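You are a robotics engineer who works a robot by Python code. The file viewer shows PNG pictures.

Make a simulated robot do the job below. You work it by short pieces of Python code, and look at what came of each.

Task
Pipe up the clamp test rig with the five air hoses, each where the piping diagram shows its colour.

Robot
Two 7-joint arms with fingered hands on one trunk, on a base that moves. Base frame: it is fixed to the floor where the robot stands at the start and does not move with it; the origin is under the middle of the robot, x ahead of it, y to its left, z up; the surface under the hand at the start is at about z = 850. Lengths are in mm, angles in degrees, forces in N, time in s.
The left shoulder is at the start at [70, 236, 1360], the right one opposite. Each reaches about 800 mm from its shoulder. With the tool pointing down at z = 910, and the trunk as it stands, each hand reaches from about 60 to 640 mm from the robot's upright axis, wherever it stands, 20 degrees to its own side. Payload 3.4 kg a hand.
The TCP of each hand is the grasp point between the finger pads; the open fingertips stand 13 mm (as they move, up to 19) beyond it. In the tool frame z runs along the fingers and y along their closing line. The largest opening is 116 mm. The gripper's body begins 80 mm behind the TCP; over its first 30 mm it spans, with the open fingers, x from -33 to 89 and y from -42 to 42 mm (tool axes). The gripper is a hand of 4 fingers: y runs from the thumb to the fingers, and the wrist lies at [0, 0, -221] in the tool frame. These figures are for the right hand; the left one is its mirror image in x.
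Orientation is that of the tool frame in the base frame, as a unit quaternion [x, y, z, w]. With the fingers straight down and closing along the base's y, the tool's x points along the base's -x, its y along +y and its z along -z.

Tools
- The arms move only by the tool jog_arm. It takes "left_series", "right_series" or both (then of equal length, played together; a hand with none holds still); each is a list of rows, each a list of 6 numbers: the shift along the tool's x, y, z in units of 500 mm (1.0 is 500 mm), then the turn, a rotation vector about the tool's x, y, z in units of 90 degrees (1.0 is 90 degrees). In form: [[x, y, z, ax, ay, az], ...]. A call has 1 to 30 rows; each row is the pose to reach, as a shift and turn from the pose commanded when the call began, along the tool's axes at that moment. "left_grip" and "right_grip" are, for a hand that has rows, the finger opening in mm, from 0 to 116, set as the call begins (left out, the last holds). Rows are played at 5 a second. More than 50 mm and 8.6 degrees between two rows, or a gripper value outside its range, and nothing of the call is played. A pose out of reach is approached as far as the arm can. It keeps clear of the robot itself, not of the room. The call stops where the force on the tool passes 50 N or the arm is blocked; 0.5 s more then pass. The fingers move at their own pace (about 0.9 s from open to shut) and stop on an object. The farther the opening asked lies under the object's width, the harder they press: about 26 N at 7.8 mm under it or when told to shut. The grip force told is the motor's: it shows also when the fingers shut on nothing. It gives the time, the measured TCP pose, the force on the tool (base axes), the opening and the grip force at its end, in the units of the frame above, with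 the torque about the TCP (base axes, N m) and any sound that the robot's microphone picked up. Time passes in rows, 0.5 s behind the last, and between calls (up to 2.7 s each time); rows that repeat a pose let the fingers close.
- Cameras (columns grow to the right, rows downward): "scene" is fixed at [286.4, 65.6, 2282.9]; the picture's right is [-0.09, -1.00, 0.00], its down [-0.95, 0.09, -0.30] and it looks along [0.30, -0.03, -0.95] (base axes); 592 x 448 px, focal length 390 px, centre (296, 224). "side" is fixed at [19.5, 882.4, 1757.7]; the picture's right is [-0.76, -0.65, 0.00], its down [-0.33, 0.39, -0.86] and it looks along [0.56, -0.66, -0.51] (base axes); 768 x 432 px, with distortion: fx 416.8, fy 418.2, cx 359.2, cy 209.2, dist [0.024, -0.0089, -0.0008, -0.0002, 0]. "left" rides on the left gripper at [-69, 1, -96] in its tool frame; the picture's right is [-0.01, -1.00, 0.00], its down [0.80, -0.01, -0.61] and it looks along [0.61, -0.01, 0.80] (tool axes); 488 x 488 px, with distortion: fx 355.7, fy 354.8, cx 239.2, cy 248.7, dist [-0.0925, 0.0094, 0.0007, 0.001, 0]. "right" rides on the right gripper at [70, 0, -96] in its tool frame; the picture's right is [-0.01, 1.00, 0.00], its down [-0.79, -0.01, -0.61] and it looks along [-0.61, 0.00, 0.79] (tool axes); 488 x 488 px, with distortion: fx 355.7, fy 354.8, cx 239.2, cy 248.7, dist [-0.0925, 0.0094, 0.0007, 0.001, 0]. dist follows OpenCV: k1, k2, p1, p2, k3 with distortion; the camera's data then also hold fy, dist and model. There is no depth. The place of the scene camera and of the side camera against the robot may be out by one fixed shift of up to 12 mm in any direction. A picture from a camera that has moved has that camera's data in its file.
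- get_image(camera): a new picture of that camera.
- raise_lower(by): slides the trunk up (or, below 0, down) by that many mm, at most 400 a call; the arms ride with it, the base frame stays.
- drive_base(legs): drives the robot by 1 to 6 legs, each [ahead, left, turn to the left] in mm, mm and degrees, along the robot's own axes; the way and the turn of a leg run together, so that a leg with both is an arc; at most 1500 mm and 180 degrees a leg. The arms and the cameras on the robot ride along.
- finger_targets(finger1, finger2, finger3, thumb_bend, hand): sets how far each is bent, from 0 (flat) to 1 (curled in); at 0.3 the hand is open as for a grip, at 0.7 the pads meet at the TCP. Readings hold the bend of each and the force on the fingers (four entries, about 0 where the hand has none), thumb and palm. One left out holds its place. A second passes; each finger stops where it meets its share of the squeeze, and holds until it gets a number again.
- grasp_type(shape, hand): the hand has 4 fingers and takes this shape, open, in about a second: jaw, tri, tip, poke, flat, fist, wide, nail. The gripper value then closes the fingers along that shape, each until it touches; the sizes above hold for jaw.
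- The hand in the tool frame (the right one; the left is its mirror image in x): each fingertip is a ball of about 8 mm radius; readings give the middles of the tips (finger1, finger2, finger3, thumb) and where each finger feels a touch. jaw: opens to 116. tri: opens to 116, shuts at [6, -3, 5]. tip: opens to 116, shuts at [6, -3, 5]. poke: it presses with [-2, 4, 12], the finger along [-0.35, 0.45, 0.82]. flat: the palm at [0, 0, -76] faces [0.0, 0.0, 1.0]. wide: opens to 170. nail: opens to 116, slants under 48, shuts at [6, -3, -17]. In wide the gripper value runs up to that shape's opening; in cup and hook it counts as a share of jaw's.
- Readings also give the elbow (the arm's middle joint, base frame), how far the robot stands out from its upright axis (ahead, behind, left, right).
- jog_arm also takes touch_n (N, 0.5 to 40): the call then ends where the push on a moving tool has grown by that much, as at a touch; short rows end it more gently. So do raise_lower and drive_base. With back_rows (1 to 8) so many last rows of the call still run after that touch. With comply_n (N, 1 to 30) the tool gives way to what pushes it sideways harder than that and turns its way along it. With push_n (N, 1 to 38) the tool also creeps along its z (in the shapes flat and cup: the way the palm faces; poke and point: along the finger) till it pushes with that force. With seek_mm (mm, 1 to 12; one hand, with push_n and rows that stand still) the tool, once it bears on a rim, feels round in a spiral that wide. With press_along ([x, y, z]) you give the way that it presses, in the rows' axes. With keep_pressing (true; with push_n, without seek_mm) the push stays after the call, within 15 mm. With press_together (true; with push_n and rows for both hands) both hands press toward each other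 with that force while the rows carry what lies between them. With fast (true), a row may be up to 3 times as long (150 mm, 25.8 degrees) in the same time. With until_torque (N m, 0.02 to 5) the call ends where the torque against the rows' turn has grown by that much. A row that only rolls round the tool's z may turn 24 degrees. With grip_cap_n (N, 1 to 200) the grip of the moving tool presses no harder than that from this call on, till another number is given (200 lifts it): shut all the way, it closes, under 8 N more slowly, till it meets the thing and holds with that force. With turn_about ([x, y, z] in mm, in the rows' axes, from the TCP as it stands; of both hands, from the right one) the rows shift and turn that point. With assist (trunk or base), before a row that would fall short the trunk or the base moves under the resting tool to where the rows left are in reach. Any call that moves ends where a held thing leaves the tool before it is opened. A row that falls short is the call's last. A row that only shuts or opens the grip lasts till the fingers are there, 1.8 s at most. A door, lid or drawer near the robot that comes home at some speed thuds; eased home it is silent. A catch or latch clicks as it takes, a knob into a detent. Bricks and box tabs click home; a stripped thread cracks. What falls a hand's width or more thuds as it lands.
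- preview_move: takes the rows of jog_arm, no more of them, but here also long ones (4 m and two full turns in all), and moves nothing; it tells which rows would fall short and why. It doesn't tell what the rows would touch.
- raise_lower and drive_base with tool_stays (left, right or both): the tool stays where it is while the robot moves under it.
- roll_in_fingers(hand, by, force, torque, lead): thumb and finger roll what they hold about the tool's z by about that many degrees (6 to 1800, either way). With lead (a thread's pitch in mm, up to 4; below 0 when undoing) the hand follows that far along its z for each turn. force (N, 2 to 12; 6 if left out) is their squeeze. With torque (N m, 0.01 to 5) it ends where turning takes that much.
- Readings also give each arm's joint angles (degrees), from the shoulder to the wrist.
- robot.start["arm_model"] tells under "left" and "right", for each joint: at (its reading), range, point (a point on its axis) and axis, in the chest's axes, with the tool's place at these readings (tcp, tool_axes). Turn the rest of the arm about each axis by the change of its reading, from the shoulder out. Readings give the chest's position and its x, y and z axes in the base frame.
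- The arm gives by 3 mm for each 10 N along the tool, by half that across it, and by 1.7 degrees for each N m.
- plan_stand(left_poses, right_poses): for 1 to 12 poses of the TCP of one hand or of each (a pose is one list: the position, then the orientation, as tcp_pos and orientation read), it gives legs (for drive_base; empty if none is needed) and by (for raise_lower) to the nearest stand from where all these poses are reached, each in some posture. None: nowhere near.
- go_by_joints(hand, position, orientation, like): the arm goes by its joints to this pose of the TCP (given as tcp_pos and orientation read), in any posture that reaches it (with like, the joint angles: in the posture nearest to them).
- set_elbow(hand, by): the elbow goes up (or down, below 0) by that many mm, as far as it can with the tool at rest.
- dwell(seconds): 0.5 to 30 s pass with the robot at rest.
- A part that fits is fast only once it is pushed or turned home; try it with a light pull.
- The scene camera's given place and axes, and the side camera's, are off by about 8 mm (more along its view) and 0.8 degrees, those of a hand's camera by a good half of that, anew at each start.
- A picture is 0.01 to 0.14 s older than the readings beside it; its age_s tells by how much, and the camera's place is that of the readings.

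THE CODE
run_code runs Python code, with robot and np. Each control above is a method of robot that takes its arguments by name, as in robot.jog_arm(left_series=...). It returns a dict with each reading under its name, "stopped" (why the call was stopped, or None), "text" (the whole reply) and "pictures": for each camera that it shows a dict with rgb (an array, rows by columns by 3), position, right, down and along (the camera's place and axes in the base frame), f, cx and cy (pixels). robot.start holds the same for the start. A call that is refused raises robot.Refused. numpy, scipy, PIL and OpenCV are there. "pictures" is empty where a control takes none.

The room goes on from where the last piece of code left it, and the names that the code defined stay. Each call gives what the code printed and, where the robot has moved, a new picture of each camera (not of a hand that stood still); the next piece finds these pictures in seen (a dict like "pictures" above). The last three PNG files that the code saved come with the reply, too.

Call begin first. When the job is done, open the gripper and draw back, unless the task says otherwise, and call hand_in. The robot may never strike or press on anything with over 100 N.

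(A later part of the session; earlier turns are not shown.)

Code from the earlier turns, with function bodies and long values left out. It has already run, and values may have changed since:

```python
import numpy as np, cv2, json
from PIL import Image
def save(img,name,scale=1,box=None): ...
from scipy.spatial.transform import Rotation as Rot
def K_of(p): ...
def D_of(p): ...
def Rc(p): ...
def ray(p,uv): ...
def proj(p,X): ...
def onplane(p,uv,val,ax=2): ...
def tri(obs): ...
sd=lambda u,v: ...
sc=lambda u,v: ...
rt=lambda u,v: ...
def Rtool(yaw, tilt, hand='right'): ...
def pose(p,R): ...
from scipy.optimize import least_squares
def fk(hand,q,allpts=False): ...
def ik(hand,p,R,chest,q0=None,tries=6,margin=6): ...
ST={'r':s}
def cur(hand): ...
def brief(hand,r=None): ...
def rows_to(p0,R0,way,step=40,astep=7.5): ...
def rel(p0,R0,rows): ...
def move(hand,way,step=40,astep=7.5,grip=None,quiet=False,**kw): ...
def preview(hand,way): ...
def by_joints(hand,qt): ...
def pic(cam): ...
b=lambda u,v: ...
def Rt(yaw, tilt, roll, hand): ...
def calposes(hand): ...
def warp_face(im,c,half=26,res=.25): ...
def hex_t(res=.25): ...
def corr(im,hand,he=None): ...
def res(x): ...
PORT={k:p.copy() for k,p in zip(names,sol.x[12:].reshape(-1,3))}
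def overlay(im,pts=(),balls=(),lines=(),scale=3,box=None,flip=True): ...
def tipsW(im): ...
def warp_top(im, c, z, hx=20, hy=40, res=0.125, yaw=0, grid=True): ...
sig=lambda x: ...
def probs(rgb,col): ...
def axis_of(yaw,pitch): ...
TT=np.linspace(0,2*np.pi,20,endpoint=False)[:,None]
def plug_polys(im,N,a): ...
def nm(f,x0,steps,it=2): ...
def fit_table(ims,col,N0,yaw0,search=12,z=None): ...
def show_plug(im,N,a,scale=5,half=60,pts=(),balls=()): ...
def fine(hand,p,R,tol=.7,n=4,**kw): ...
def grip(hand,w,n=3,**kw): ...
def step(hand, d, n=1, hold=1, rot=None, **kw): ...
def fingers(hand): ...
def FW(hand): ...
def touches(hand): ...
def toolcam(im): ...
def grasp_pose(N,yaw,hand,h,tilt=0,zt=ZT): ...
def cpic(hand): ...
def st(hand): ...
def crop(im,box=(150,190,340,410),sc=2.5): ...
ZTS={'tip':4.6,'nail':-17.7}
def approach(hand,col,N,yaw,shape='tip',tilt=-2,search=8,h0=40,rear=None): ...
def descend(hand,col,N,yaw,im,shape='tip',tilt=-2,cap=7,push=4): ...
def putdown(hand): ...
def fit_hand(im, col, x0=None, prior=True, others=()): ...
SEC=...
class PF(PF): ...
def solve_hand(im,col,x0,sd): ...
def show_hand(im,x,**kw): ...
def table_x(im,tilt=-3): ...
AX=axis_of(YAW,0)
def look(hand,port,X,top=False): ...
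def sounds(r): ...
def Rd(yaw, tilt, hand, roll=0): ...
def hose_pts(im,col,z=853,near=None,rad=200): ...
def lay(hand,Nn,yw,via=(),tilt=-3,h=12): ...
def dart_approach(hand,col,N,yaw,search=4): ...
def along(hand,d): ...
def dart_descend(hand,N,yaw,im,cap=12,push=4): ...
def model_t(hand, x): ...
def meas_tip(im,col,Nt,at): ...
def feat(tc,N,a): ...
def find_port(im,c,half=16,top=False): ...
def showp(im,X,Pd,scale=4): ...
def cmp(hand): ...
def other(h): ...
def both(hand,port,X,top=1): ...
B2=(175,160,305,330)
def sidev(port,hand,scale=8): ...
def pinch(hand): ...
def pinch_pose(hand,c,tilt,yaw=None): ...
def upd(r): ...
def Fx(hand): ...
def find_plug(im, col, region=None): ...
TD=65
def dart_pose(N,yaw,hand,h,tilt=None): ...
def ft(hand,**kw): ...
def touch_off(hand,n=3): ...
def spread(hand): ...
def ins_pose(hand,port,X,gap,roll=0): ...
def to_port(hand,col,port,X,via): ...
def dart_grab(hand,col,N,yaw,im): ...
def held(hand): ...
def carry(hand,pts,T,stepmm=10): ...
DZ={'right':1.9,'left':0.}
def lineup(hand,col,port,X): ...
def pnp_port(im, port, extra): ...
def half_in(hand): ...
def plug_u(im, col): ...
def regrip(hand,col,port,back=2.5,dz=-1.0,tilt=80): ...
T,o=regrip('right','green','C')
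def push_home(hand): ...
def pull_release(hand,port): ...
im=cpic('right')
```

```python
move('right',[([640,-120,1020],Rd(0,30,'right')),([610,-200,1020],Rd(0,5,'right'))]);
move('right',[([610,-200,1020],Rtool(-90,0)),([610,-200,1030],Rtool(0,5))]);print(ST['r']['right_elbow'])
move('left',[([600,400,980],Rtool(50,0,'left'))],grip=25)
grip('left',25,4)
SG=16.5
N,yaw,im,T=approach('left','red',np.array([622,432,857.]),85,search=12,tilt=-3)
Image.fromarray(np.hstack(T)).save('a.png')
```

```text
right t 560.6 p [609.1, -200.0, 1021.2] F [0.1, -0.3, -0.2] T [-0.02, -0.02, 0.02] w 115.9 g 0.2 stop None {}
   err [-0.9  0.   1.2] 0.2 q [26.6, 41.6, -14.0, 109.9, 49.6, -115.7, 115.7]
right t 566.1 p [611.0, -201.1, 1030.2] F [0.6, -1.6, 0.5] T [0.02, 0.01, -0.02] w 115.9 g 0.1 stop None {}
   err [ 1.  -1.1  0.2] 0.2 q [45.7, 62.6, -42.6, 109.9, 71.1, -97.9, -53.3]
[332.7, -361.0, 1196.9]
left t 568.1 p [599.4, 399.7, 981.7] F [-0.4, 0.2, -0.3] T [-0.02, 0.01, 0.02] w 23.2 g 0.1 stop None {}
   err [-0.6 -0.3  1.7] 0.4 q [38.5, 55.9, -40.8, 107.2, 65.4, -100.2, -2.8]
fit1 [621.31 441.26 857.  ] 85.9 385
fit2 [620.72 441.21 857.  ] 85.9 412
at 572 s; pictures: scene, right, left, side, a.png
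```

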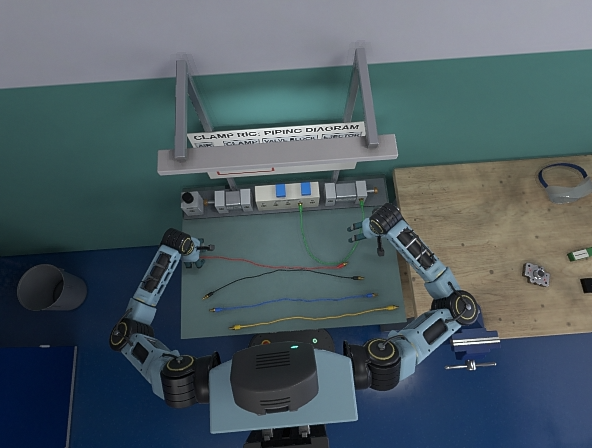

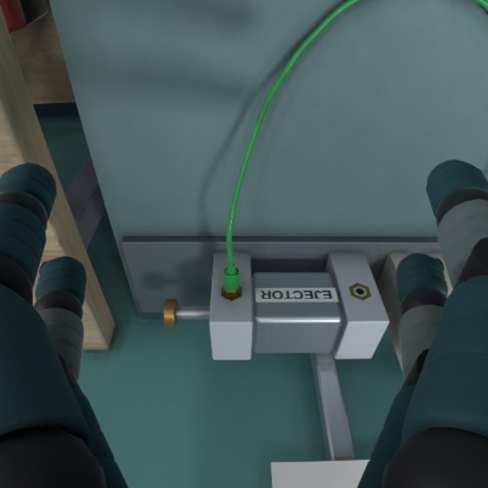

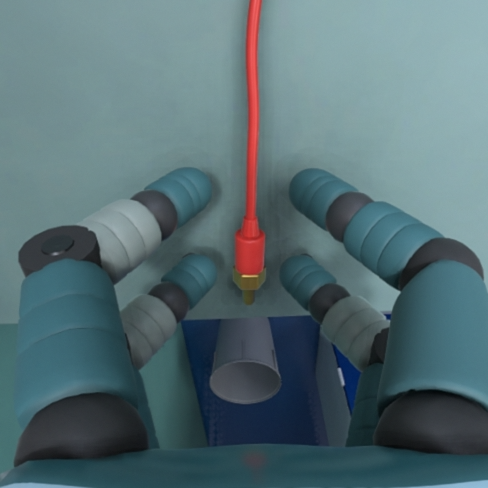

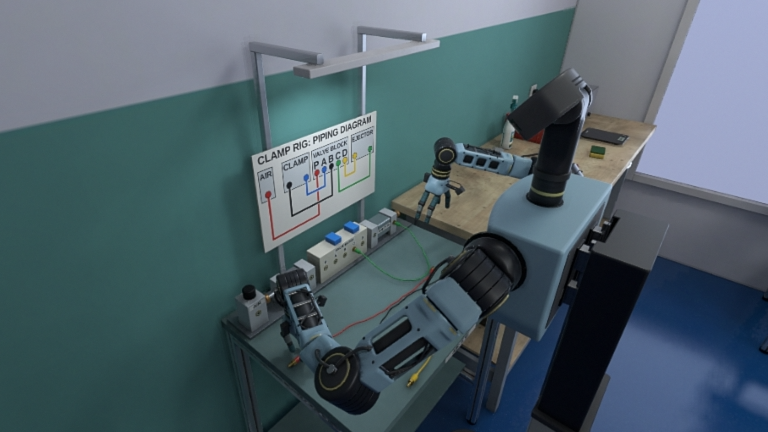

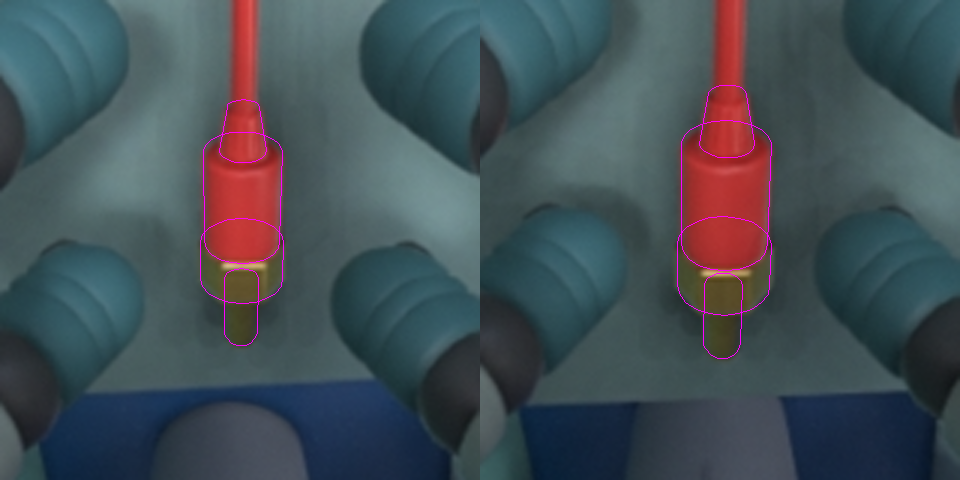

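```python
def descend(hand,col,N,yaw,im,shape='tip',tilt=-3,cap=7,push=4):
    p,R=grasp_pose(N,yaw,hand,5,tilt,ZTS[shape]);d=p-im['tcp'][0];rot=np.degrees(Rot.from_matrix(R@im['tcp'][1].T).as_rotvec())
    step(hand,d,2,rot=rot)
    r=step(hand,[0,0,-11],9,0,touch_n=3)
    upd(robot.jog_arm(**{hand+'_series':[[0]*6]*4},push_n=push))
    upd(robot.jog_arm(**{hand+'_series':[[0]*6]*10,hand+'_grip':0},push_n=push,grip_cap_n=cap));st(hand)
    step(hand,[0,0,12],2,1);print('lifted',ST['r'][hand+'_finger forces'])
    return cpic(hand)
im=descend('left','red',N,yaw,im)
if held('left'):
    lay('left',[705,408],-2,via=[(650,425,50,14)])
    im=cpic('left');N,yaw,sc_=fit_table([im],'red',[705,408],0,8);print(N,yaw,sc_);NG,YG=N,yaw
    Image.fromarray(show_plug(im,N,axis_of(yaw,0),half=80,scale=3)).save('a.png')
```

```text
left t 578.9 p [618.5, 405.4, 863.9] F [0.2, -0.2, 4.5] T [0.09, -0.03, -0.03] w 0.0 g 7.2 stop None {}
   tips [[-19.1, 6.4, 5.9], [18.3, 11.1, 5.3], [19.2, -11.6, 3.7], [-19.1, -4.7, 5.7]] ff [0.1, 8.2, 7.3, 0.0, 0.1, 0.0] bend [0.7, 0.68, 0.67, 0.7] tip
   touch [None, [19.0, 7.3, 7.0], [18.7, -7.2, 5.9], None]
lifted [0.1, 6.3, 6.3, 0.1, 0.0, 0.0]
left t 584.9 p [670.2, 410.9, 877.0] F [-0.1, -0.7, -0.5] T [0.02, -0.03, 0.01] w 0.0 g 6.8 stop None {}
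   err [ 0.41  1.67 -0.59] 0.3 q [46.7, 41.2, -53.7, 73.4, 60.1, -87.7, -68.9]
   tips [[-19.1, 6.4, 5.9], [18.3, 11.1, 5.3], [19.2, -11.6, 3.7], [-19.1, -4.7, 5.7]] ff [0.0, 6.1, 6.2, 0.0, 0.0, 0.1] bend [0.7, 0.68, 0.67, 0.7] tip
[706.78 417.4  857.  ] 17.267735589194654 433.6069767083016
at 589 s; pictures: scene, left, side, a.png
```

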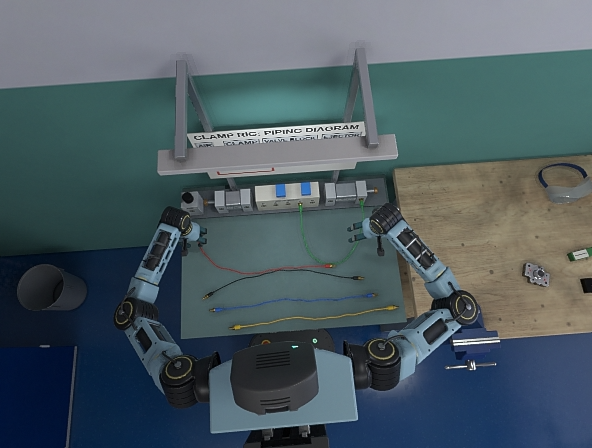

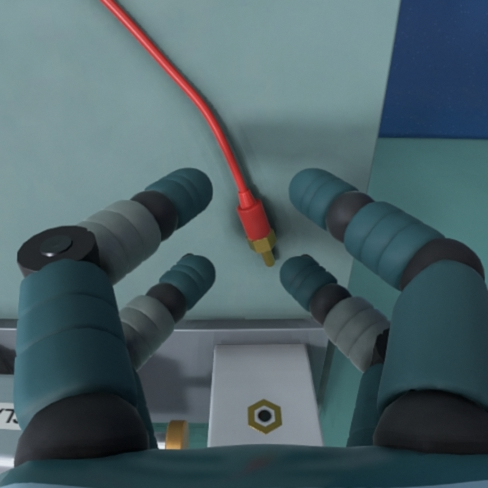

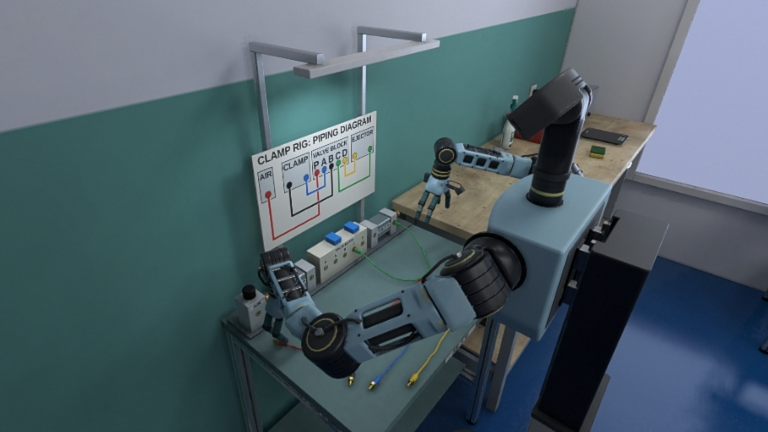

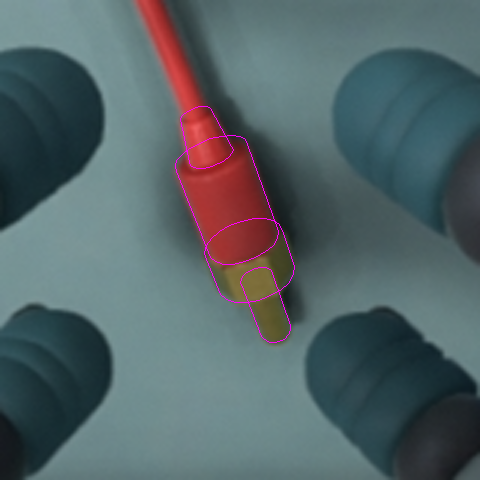

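```python
def flip_to_dart(hand,y):
    sg=1 if hand=='left' else -1
    p,R=cur(hand);move(hand,[([p[0]-25,p[1],975],R),([620,y,995],Rtool(0,0,hand))],quiet=True)
    move(hand,[([620,y,990],Rtool(sg*90,0,hand)),([620,y,990],Rd(0,0,hand)),([660,y,970],Rd(0,30,hand))],quiet=True)
    move(hand,[([680,y,960],Rd(0,TD,hand))]);print(ST['r'][hand+'_elbow'])
flip_to_dart('left',410)
r=upd(robot.set_elbow(hand='left',by=-50));print(r['left_elbow'],r['left_joint angles'])
N,yaw,im,T=dart_approach('left','red',NG,YG)
Image.fromarray(T[1]).save('a.png')
```

```text
left t 598.1 p [678.6, 411.4, 958.7] F [-0.9, 0.0, 0.3] T [-0.02, 0.0, 0.0] w 26.3 g 0.0 stop None {}
   err [-1.4  1.4 -1.3] 0.4 q [-11.1, 51.9, -17.4, 117.5, -10.6, -36.3, 152.3]
[209.8, 552.0, 1101.6]
[186.0, 499.1, 1054.5] [-15.7, 34.9, -5.3, 117.3, 0.4, -34.8, 125.1]
fit [706.71 419.87 857.  ] 17.8 466 elbow [198.7, 390.0, 1010.6] [-10.3, 9.6, -4.6, 106.9, -28.5, -38.7, 131.4]
fit [707.63 419.35 857.  ] 17.4 461 elbow [198.7, 374.6, 1008.7] [-10.2, 6.9, -3.3, 101.6, -32.6, -33.8, 133.7]
at 602 s; pictures: scene, left, side, a.png
```

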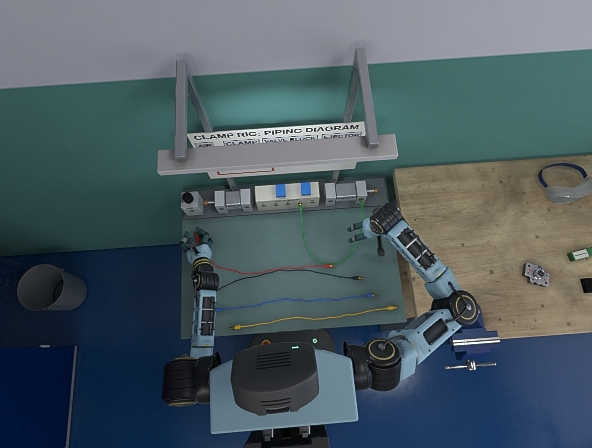

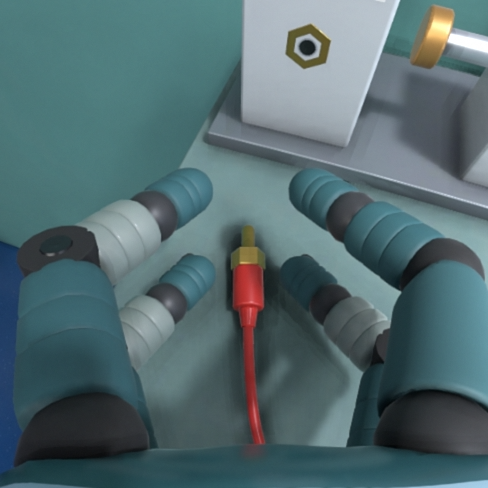

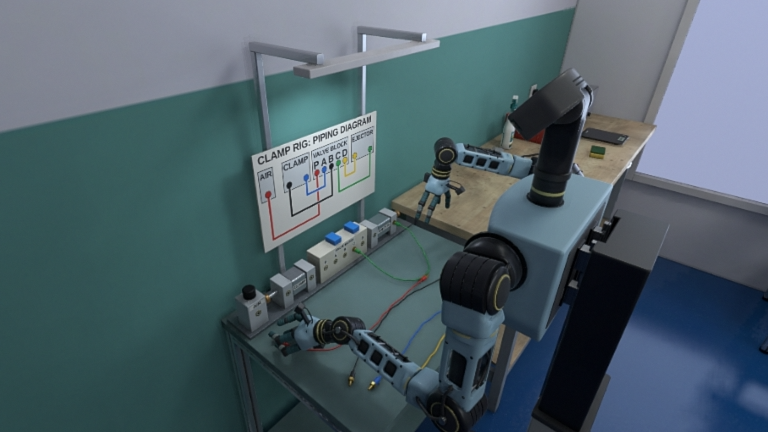

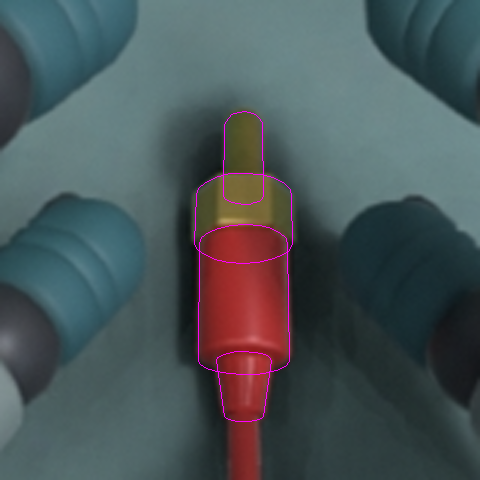

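```python
def firm_spread(hand):
    upd(robot.jog_arm(**{hand+'_series':[[0]*6]*2},grip_cap_n=26));ft(hand,finger2=.8,finger3=.8);spread(hand);print(ST['r'][hand+'_finger forces'])
X,I1=dart_grab('left','red',N,yaw,im);T=[I1]
ok=carry('left',[(715,416,0,30)],T)
if ok:
    firm_spread('left')
    move('right',[([630,0,1030],Rtool(45,20)),([668,180,930],Rtool(75,35))],step=30,astep=6)
    X,gap,e,T2=lineup('left','red','AIR',X)
    I,im,io,gap,off=both('left','AIR',X)
    Image.fromarray(I).save('a.png')
```

```text
pinch [692.   414.45 857.54] [0.0, 10.1, 12.7, 0.0, 0.1, 0.0]
meas [212.42 247.83 248.17] x [ 0.56 -0.9  16.14  0.19 -0.  ] tip [ 7.08  0.66 32.29]
tips above axis -0.3799999999999986 [0.1, 4.5, 4.6, 0.0, 0.0, 0.0]
(715, 416, 0, 30) [0.0, 4.4, 4.4, 0.0, 0.0, 0.0] [None, [19.6, 5.2, 3.9], [19.0, -6.7, 3.8], None] None None
[0.1, 8.0, 8.0, 0.0, 0.1, 0.0]
right t 622.8 p [668.4, 180.5, 930.7] F [0.0, 0.4, -0.3] T [0.02, 0.0, 0.0] w 115.9 g 0.1 stop None {}
   err [0.4 0.5 0.7] 0.3 q [48.8, 14.3, -62.7, 78.4, 62.4, -61.8, -115.7]
meas [212.25 247.1  250.85] x [-1.65 -0.87 16.15  5.55  0.64] tip [ 6.8   1.26 32.02]
look AIR score 0.91 port-map [0.   1.75 0.5 ] gap 12.91 off [1.8  1.78] yaw/pitch -0.6 0.1
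look AIR score 0.93 port-map [0.   1.25 1.25] gap 2.88 off [-0.26 -0.84] yaw/pitch -0.6 0.0
look AIR score 0.93 port-map [0.   1.25 1.25] gap 2.88 off [-0.46 -0.74] yaw/pitch -0.6 0.0
pinch [748.86 420.91 914.98] [0.0, 7.8, 7.8, 0.0, 0.0, 0.0] [259.4, 520.4, 1073.0]
look AIR score 0.93 port-map [0.   1.25 1.25] gap 2.88 off [-0.46 -0.74] yaw/pitch -0.6 0.0
side port 0.81 [0.   0.25 0.  ] tcp [752.9 420.5 934.1]
at 628 s; pictures: scene, right, left, side, a.png
```

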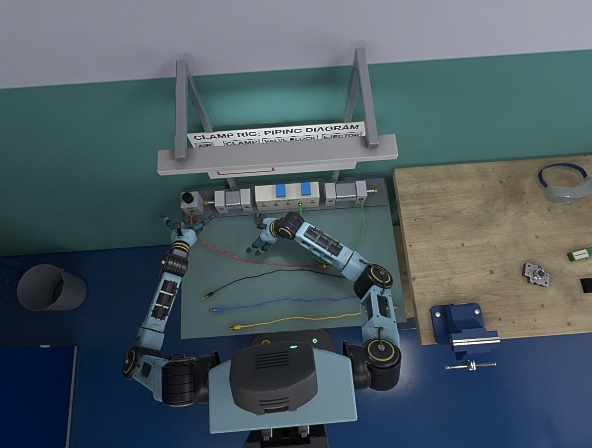

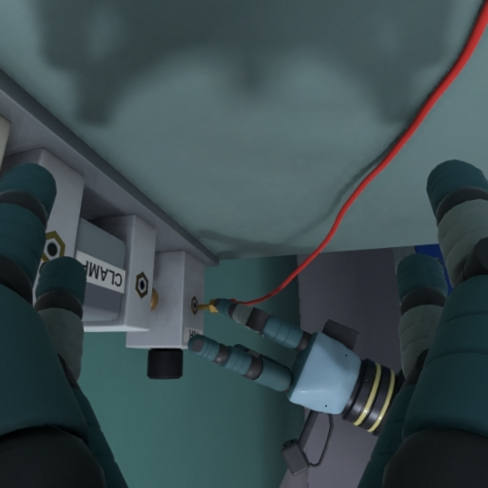

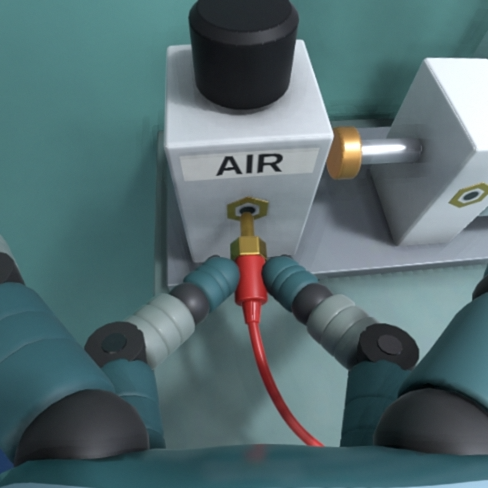

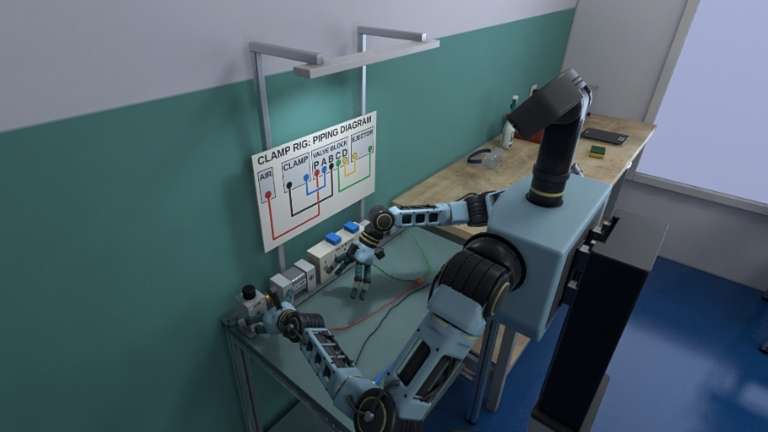

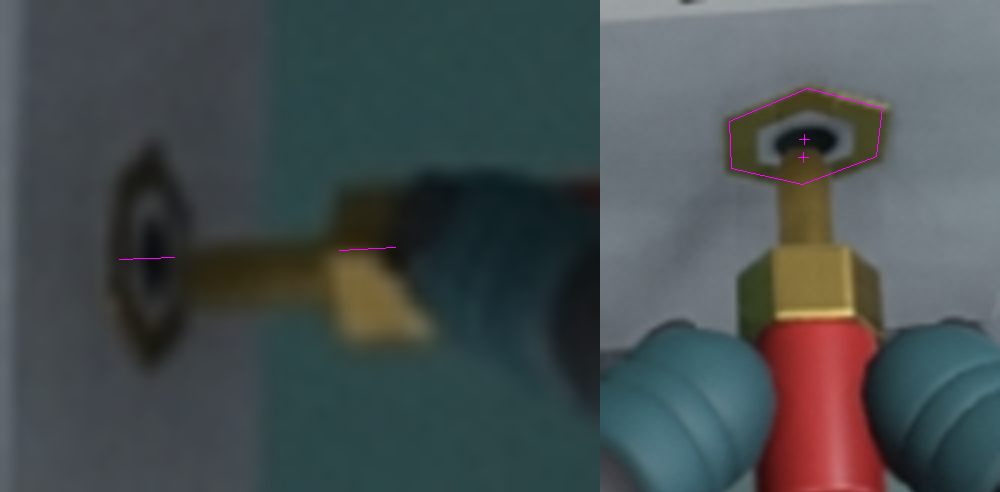

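```python
def meas_tip(im,col,Nt,at):
    tc=toolcam(im);S=6;c=proj(tc,Nt)[0];x0,y0=int(c[0])-28,int(c[1])-42
    cr=cv2.resize(im['rgb'][y0:y0+125,x0:x0+56],None,fx=S,fy=S,interpolation=cv2.INTER_CUBIC)
    f=cr.astype(np.float32);y=(f[...,0]-f[...,2])/(f.sum(2)/3+12)
    m=(y>.14)&(f[...,0]<f[...,1]*1.6)&(f[...,0]>f[...,1]*.8);m[66*S:]=0
    m=cv2.morphologyEx(m.astype(np.uint8),cv2.MORPH_CLOSE,np.ones((9,9),np.uint8))
    n,lab,stt,_=cv2.connectedComponentsWithStats(m);k=1+np.argmax(stt[1:,4]);m=lab==k
    vb=np.where(m.sum(1)>S*3)[0].min()
    uu=np.mean([np.where(r_)[0][[0,-1]].mean() for r_ in m[vb+6*S:vb+16*S] if r_.any()])
    cm=probs(cr,col)[1]>.5;v=int((proj(tc,Nt-at*25.5)[0,1]-y0)*S)
    rows=[np.where(r_)[0] for r_ in cm[v-3*S:v+1*S] if r_.sum()>20*S]
    un=np.mean([(r_[0]+r_[-1])/2 for r_ in rows]) if rows else np.nan
    back=lambda u,o:(u+.5)/S-.5+o
    return back(vb,y0),back(uu,x0),back(un,x0)
def feat(tc,N,a):
    u=np.array([0,1.,0]);v=np.cross(a,u);ring=np.cos(TT)*u+np.sin(TT)*v
    X=np.vstack([N+a*s_+ring*r_ for s_,r_ in SEC[0][1]]);return np.array([proj(tc,X)[:,1].min()+.2,proj(tc,N+a*10)[0,0],proj(tc,N-a*25)[0,0]])
def solve_hand(im,col,x0,sd):
    hand=im['hand'];m=np.array(meas_tip(im,col,*model_t(hand,x0)));tc=toolcam(im)
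    r=least_squares(lambda x:np.r_[np.nan_to_num(feat(tc,*model_t(hand,x))-m)/[.3,.3,.8],(x-x0)/sd],x0)
    print('meas',m,'x',r.x);return r.x
X=np.array([.56,-.9,16.14,.19,0]);DZ['left']=-1.4
X,gap,e,T2=lineup('left','red','AIR',X)
I,im,io,gap,off=both('left','AIR',X)
Image.fromarray(I).save('a.png')
```

```text
meas [212.08 247.35 250.85] x [ 0.1  -0.88 16.16  1.66  0.47]
look AIR score 0.9 port-map [0.   1.25 0.  ] gap 12.81 off [2.  0.9] yaw/pitch -0.3 0.3
look AIR score 0.93 port-map [0.  1.5 1. ] gap 3.72 off [0.44 2.09] yaw/pitch -0.5 0.4
pinch [747.42 418.65 912.04] [0.0, 7.6, 7.7, 0.0, 0.0, 0.0] [255.2, 496.5, 1053.5]
look AIR score 0.93 port-map [0.  1.5 1. ] gap 3.72 off [0.44 2.09] yaw/pitch -0.5 0.4
side port 0.81 [ 0.    0.   -0.25] tcp [751.3 418.5 931.2]
at 633 s; pictures: scene, left, side, a.png
```

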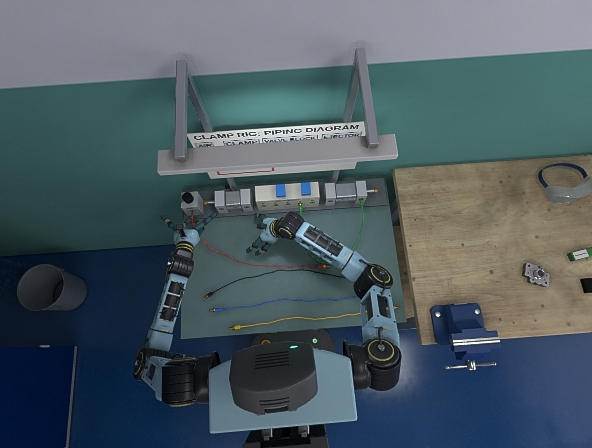

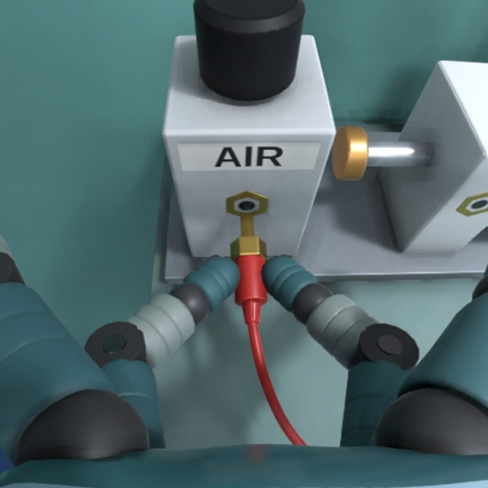

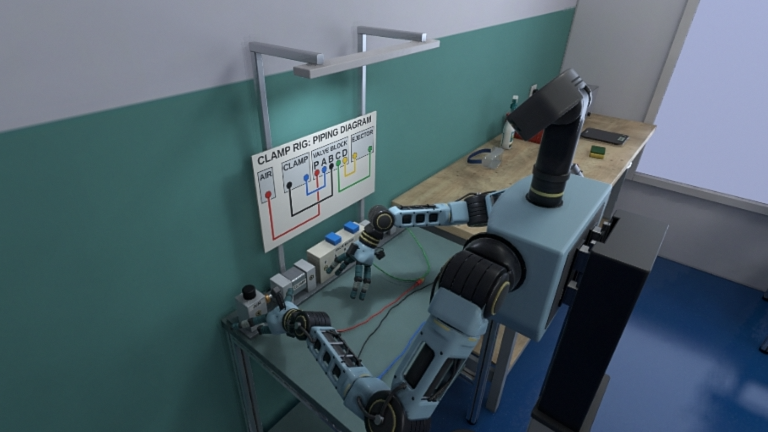

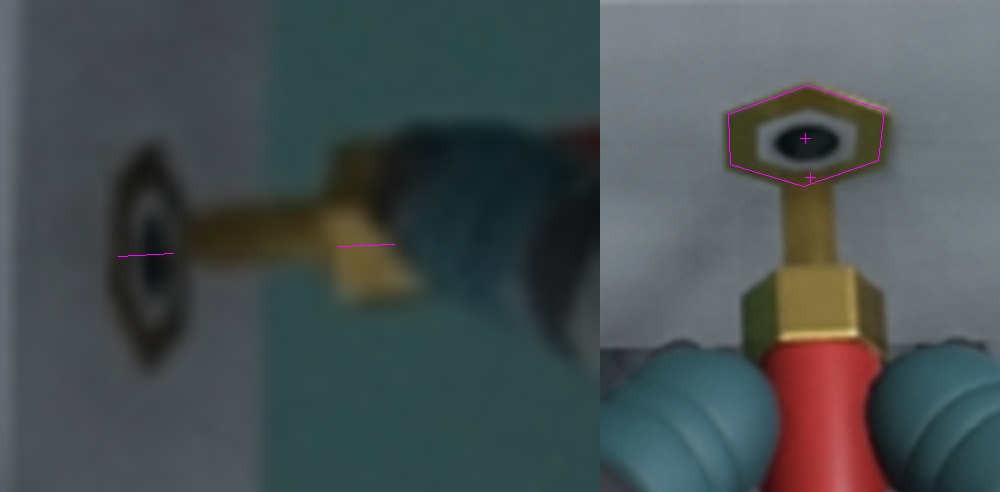

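```python
DZ['left']=-1.0
step('left',[0,.2,1.2],1,1)
r=step('left',AX*9,11,1,touch_n=3);brief('left')
I,im,io,gap,off=both('left','AIR',X)
Image.fromarray(I).save('a.png')
```

```text
left t 635.6 p [761.1, 418.2, 931.6] F [-3.0, -0.3, 0.1] T [0.02, 0.05, -0.01] w 168.5 g 7.7 stop None {}
look AIR score 0.93 port-map [0. 1. 0.] gap -4.99 off [-0.12  0.42] yaw/pitch -0.5 0.2
side port 0.76 [ 0.    0.25 -0.25] tcp [761.1 418.2 931.6]
at 636 s; pictures: scene, left, side, a.png
```

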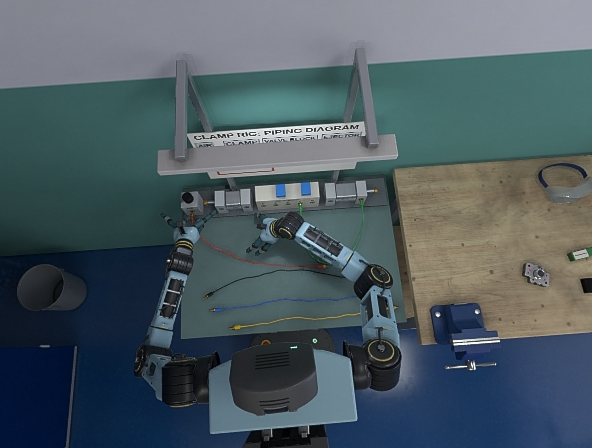

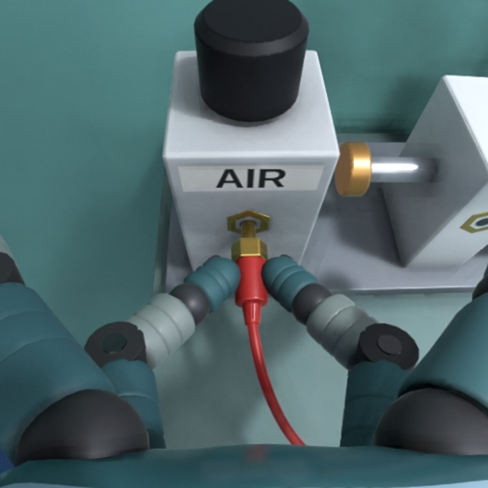

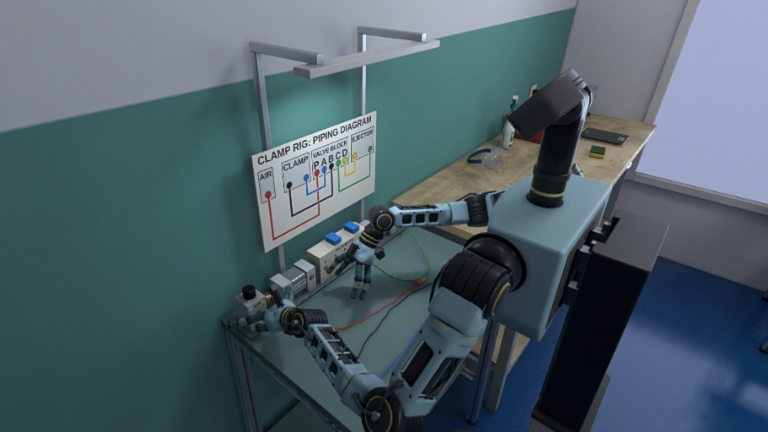

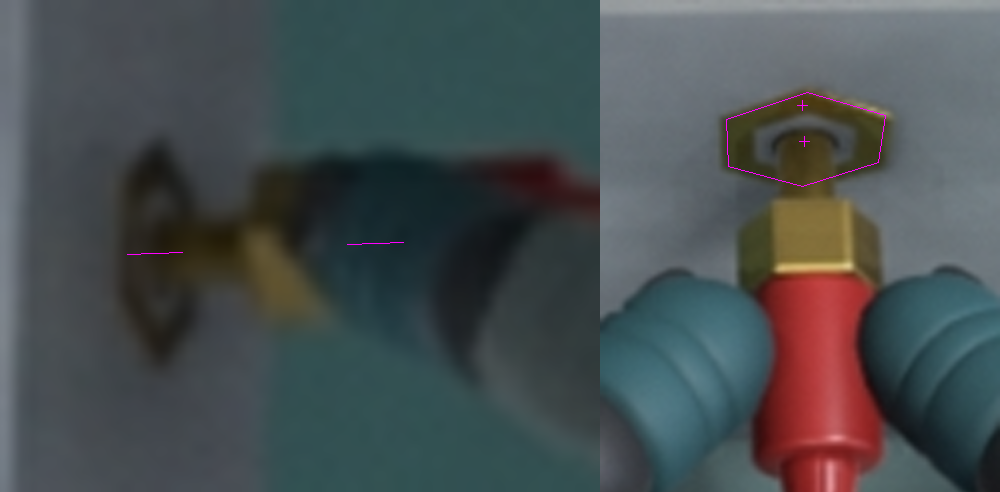

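```python
def finish(hand,col,port,X):
    half_in(hand)
    T,o=regrip(hand,col,port,back=np.clip(20-X[2],1.5,4.5))
    if o is not None and -2<o<1.2 and held(hand) and push_home(hand):
        I=pull_release(hand,port);T.append(cv2.resize(I,None,fx=T[0].shape[0]/I.shape[0],fy=T[0].shape[0]/I.shape[0])[:T[0].shape[0]])
    else: print('NOT FINISHED');T.append(crop(cpic(hand),B2,2.5))
    h=min(t.shape[0] for t in T);Image.fromarray(np.hstack([t[:h] for t in T])).save('a.png')
finish('left','red','AIR',X)
```

```text
half [762.8 418.2 931.9] [-4.8, -1.4, 0.2] False
  half [764.9 418.  932. ] [-3.7, -0.1, -0.6] False
  half [766.4 418.2 932.3] [-7.1, -0.7, 0.9] False
dy -0.030987243218985723 pinch [761.46 417.15 912.15] [757.4  417.17 910.48]
above axis -0.44333333333334185 [0.4, 1.5, 1.1] [0.1, 23.9, 23.2, 0.1, 0.0, 0.0]
  push [755.7, 418.7, 930.7] [-3.5, 0.6, 0.2] [0.0, 24.7, 23.9, 0.0] None None
  push [756.2, 418.7, 930.6] [-8.5, 1.4, 0.3] [0.1, 26.4, 25.0, 0.1] None None
  push [758.2, 419.7, 931.6] [-12.0, 0.0, 0.7] [0.0, 27.3, 26.8, 0.0] None None
  push [762.3, 419.0, 931.1] [-11.8, 2.2, 2.0] [0.0, 28.4, 26.6, 0.0] snap None
  push [762.9, 419.8, 930.4] [-13.5, 2.2, 2.9] [0.0, 29.0, 27.1, 0.1] None None
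  push [763.4, 419.7, 930.4] [-17.5, 3.2, 3.2] [0.0, 30.7, 28.0, 0.1] None None
  pull test -4.6 -> 7.2 moved -1.6 None
left t 665.3 p [731.3, 419.4, 961.8] F [0.7, 0.2, 0.2] T [-0.01, 0.03, 0.0] w 49.7 g 0.0 stop None {}
at 665 s; pictures: scene, left, side, a.png
```

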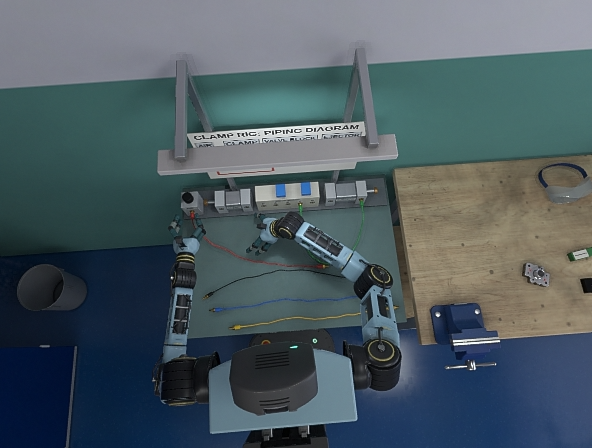

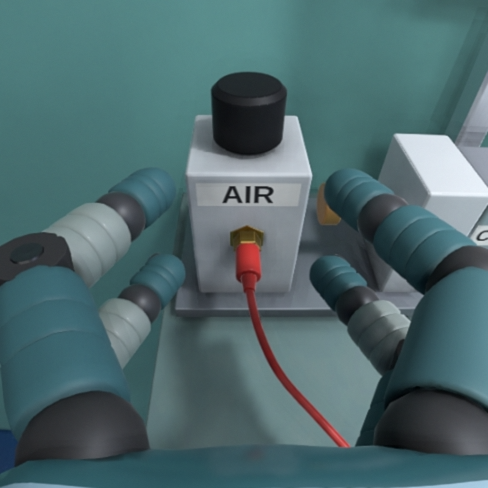

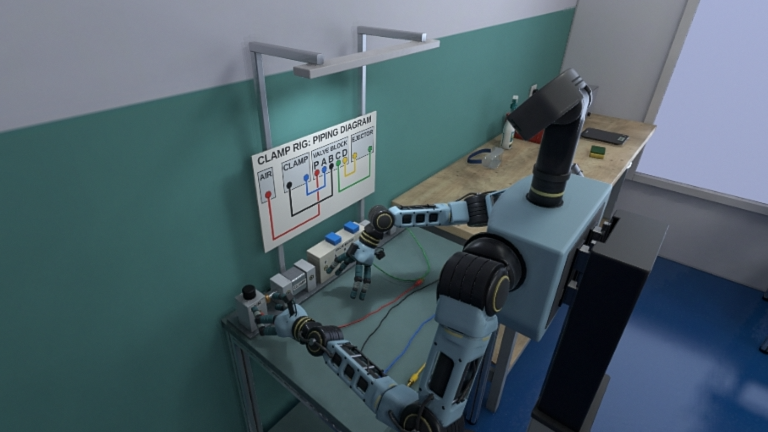

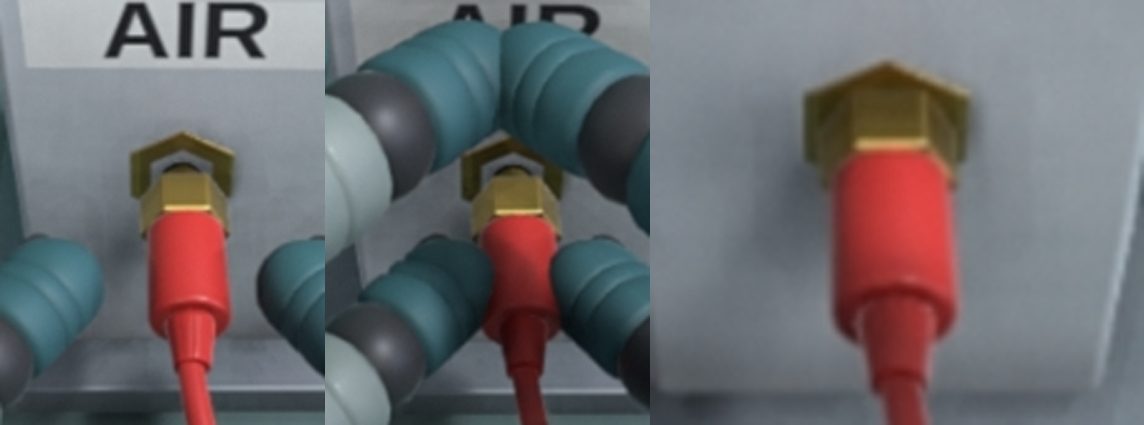

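```python
move('left',[([680,420,1000],Rd(0,55,'left'))],quiet=True)
move('right',[([630,100,1000],Rtool(45,15)),([560,0,990],Rtool(-30,0)),([540,-10,940],Rtool(-80,0))],step=30,astep=6)
im=cpic('right');N,yaw,sc_=find_plug(im,'red');print(N,yaw,sc_);NG,YG=N,yaw
save(im,'a.png',2)
```

```text
right t 672.9 p [540.4, -11.5, 939.5] F [-0.8, 0.5, -0.4] T [0.04, -0.02, -0.01] w 115.9 g 0.0 stop None {}
   err [ 0.4 -1.5 -0.5] 0.3 q [44.7, 38.1, -63.0, 114.8, 56.9, -99.8, 55.1]
[543.32 -53.59 857.  ] -93.20878086789861 428.5359706708587
at 673 s; pictures: scene, right, left, side, a.png
```

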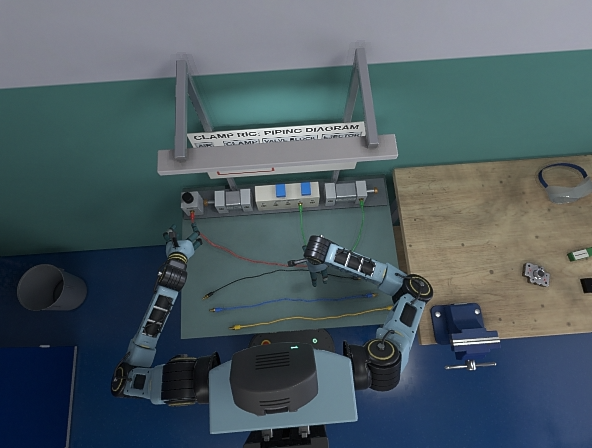

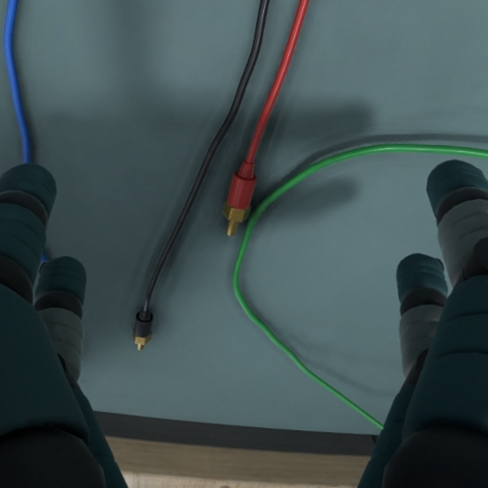

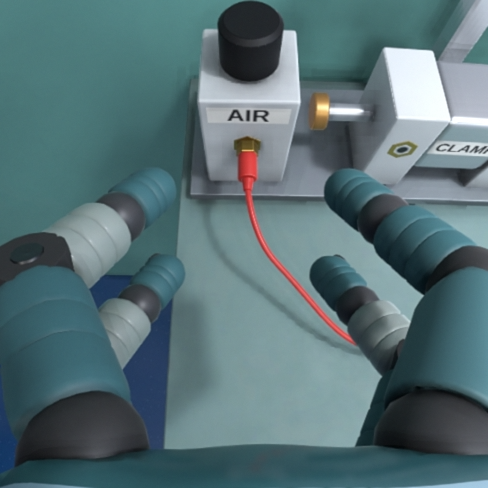

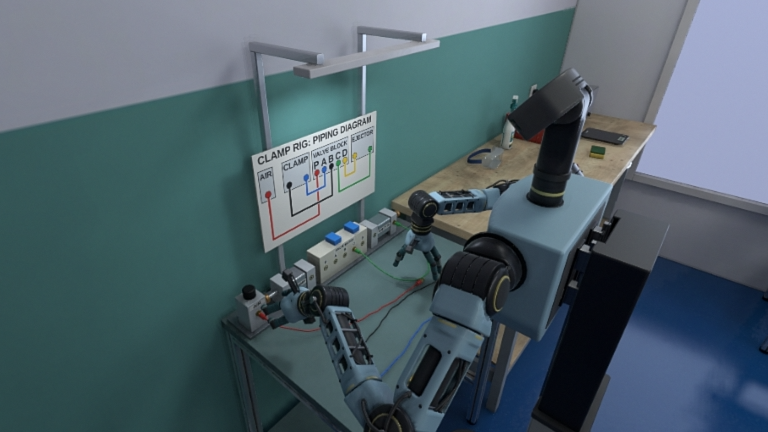

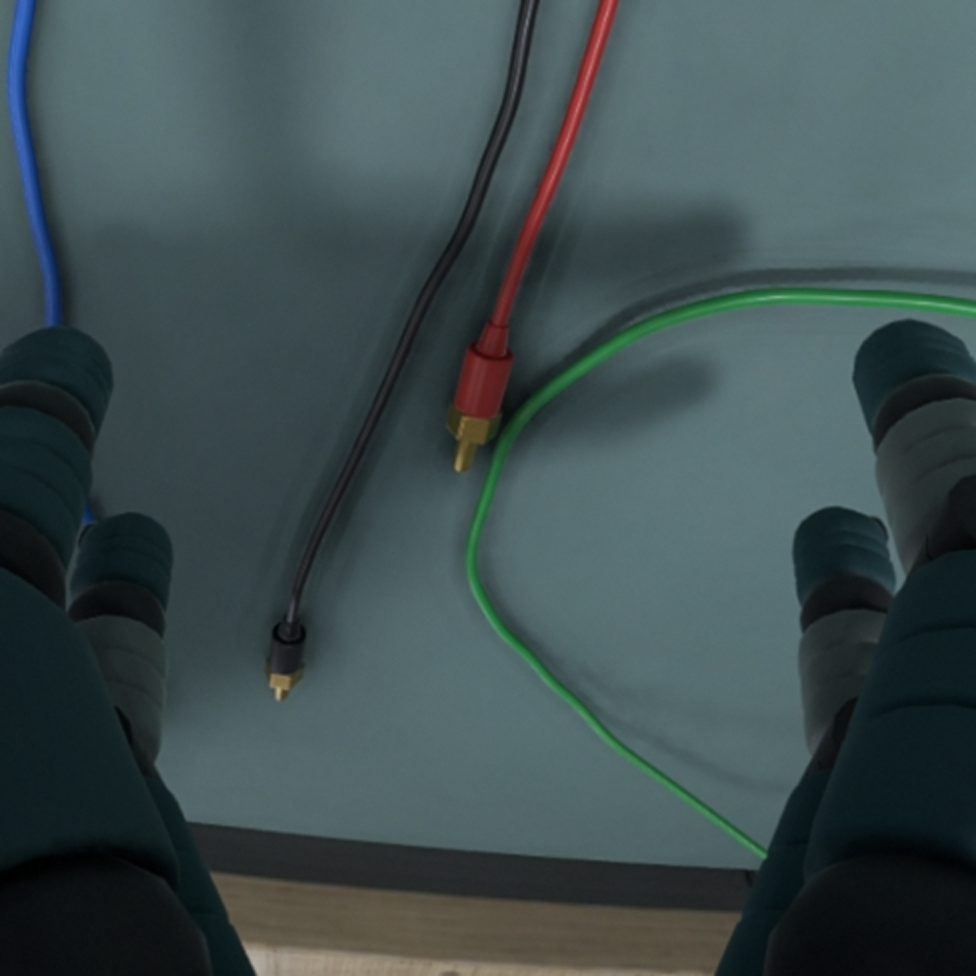

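```python
move('right',[([570,140,950],Rtool(-90,0))],grip=14)
im=cpic('right')
def hose_at(im,col,y): H=hose_pts(im,col);s_=H[np.abs(H[:,1]-y)<2];s_=s_[(s_[:,0]>480)&(s_[:,0]<700)];return np.median(s_[:,0]) if len(s_) else np.nan
print([(y,round(hose_at(im,'red',y),1),round(hose_at(im,'black',y),1)) for y in range(110,230,15)])
```

```text
right t 674.3 p [566.7, 140.0, 949.7] F [0.2, 0.5, 1.1] T [0.01, 0.01, 0.01] w 32.6 g 0.1 stop None {}
   err [-3.3  0.  -0.3] 0.1 q [51.4, 7.2, -66.8, 90.0, 50.4, -103.6, 69.7]
[(110, np.float64(564.4), np.float64(564.4)), (125, np.float64(568.6), np.float64(567.4)), (140, np.float64(570.2), np.float64(568.6)), (155, np.float64(572.8), np.float64(571.7)), (170, np.float64(578.5), np.float64(577.1)), (185, np.float64(581.4), np.float64(580.0)), (200, np.float64(583.2), np.float64(581.8)), (215, nan, nan)]
at 675 s; pictures: scene, right, side
```

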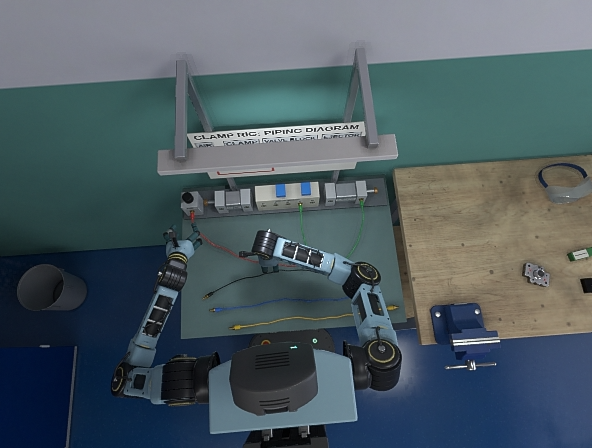

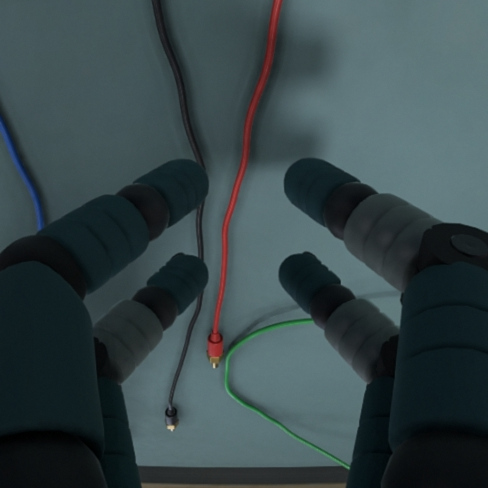

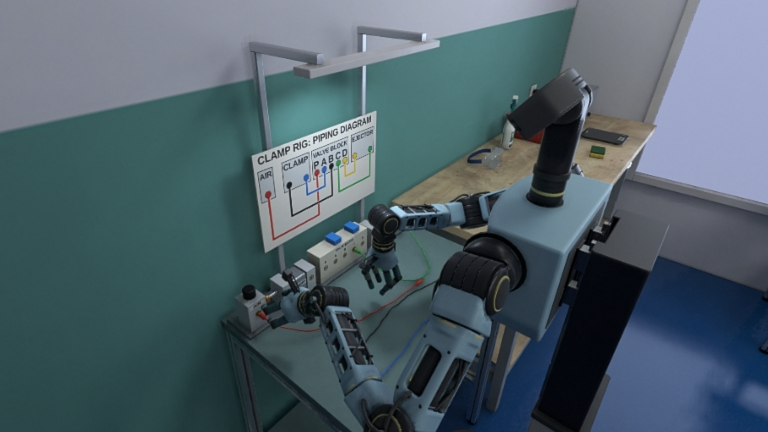

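```python
move('left',[([680,480,1010],Rd(0,55,'left'))],quiet=True)
grip('right',14,4);R=Rtool(-97,0)
move('right',[([570,140,872],R)],step=14)
r=step('right',[0,0,-12],9,0,touch_n=3)
upd(robot.jog_arm(right_series=[[0]*6]*3,push_n=3))
upd(robot.jog_arm(right_series=[[0]*6]*8,right_grip=0,push_n=2,grip_cap_n=20))
step('right',[0,0,7],2,0);im1=cpic('right')
move('right',[([590,185,873],Rtool(-97,0)),([598,245,873],Rtool(-90,0))],step=10,astep=4);im2=cpic('right')
step('right',[0,0,-5],2,0);grip('right',20,4);step('right',[0,0,70],3)
move('right',[([580,110,950],Rtool(-90,0))],grip=60)
im=cpic('right');N,yaw,sc_=find_plug(im,'red');print(N,yaw,sc_);NG,YG=N,yaw
save(np.hstack([im1['rgb'],im2['rgb']]),'a.png',.8)
```

```text
right t 678.4 p [571.1, 140.1, 871.4] F [0.7, -0.3, 0.2] T [-0.02, -0.02, 0.02] w 13.1 g 0.1 stop None {}
   err [ 1.1  0.1 -0.6] 0.3 q [46.5, 5.9, -70.6, 80.2, 45.1, -93.2, 72.3]
right t 688.9 p [597.4, 244.6, 873.8] F [-0.3, 0.9, -0.1] T [-0.04, 0.02, -0.03] w 0.0 g 19.6 stop None {}
   err [-0.6 -0.4  0.8] 0.6 q [60.8, -19.1, -83.1, 42.7, 59.5, -80.2, 62.8]
right t 695.2 p [581.0, 110.2, 948.8] F [0.5, 0.1, -0.3] T [0.0, -0.04, -0.04] w 59.6 g 0.1 stop None {}
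   err [ 1.   0.2 -1.2] 0.3 q [63.1, 15.4, -78.5, 91.9, 64.0, -94.1, 72.7]
[544.25 -51.56 857.  ] -92.8541808965916 334.19851553241
at 695 s; pictures: scene, right, left, side, a.png
```

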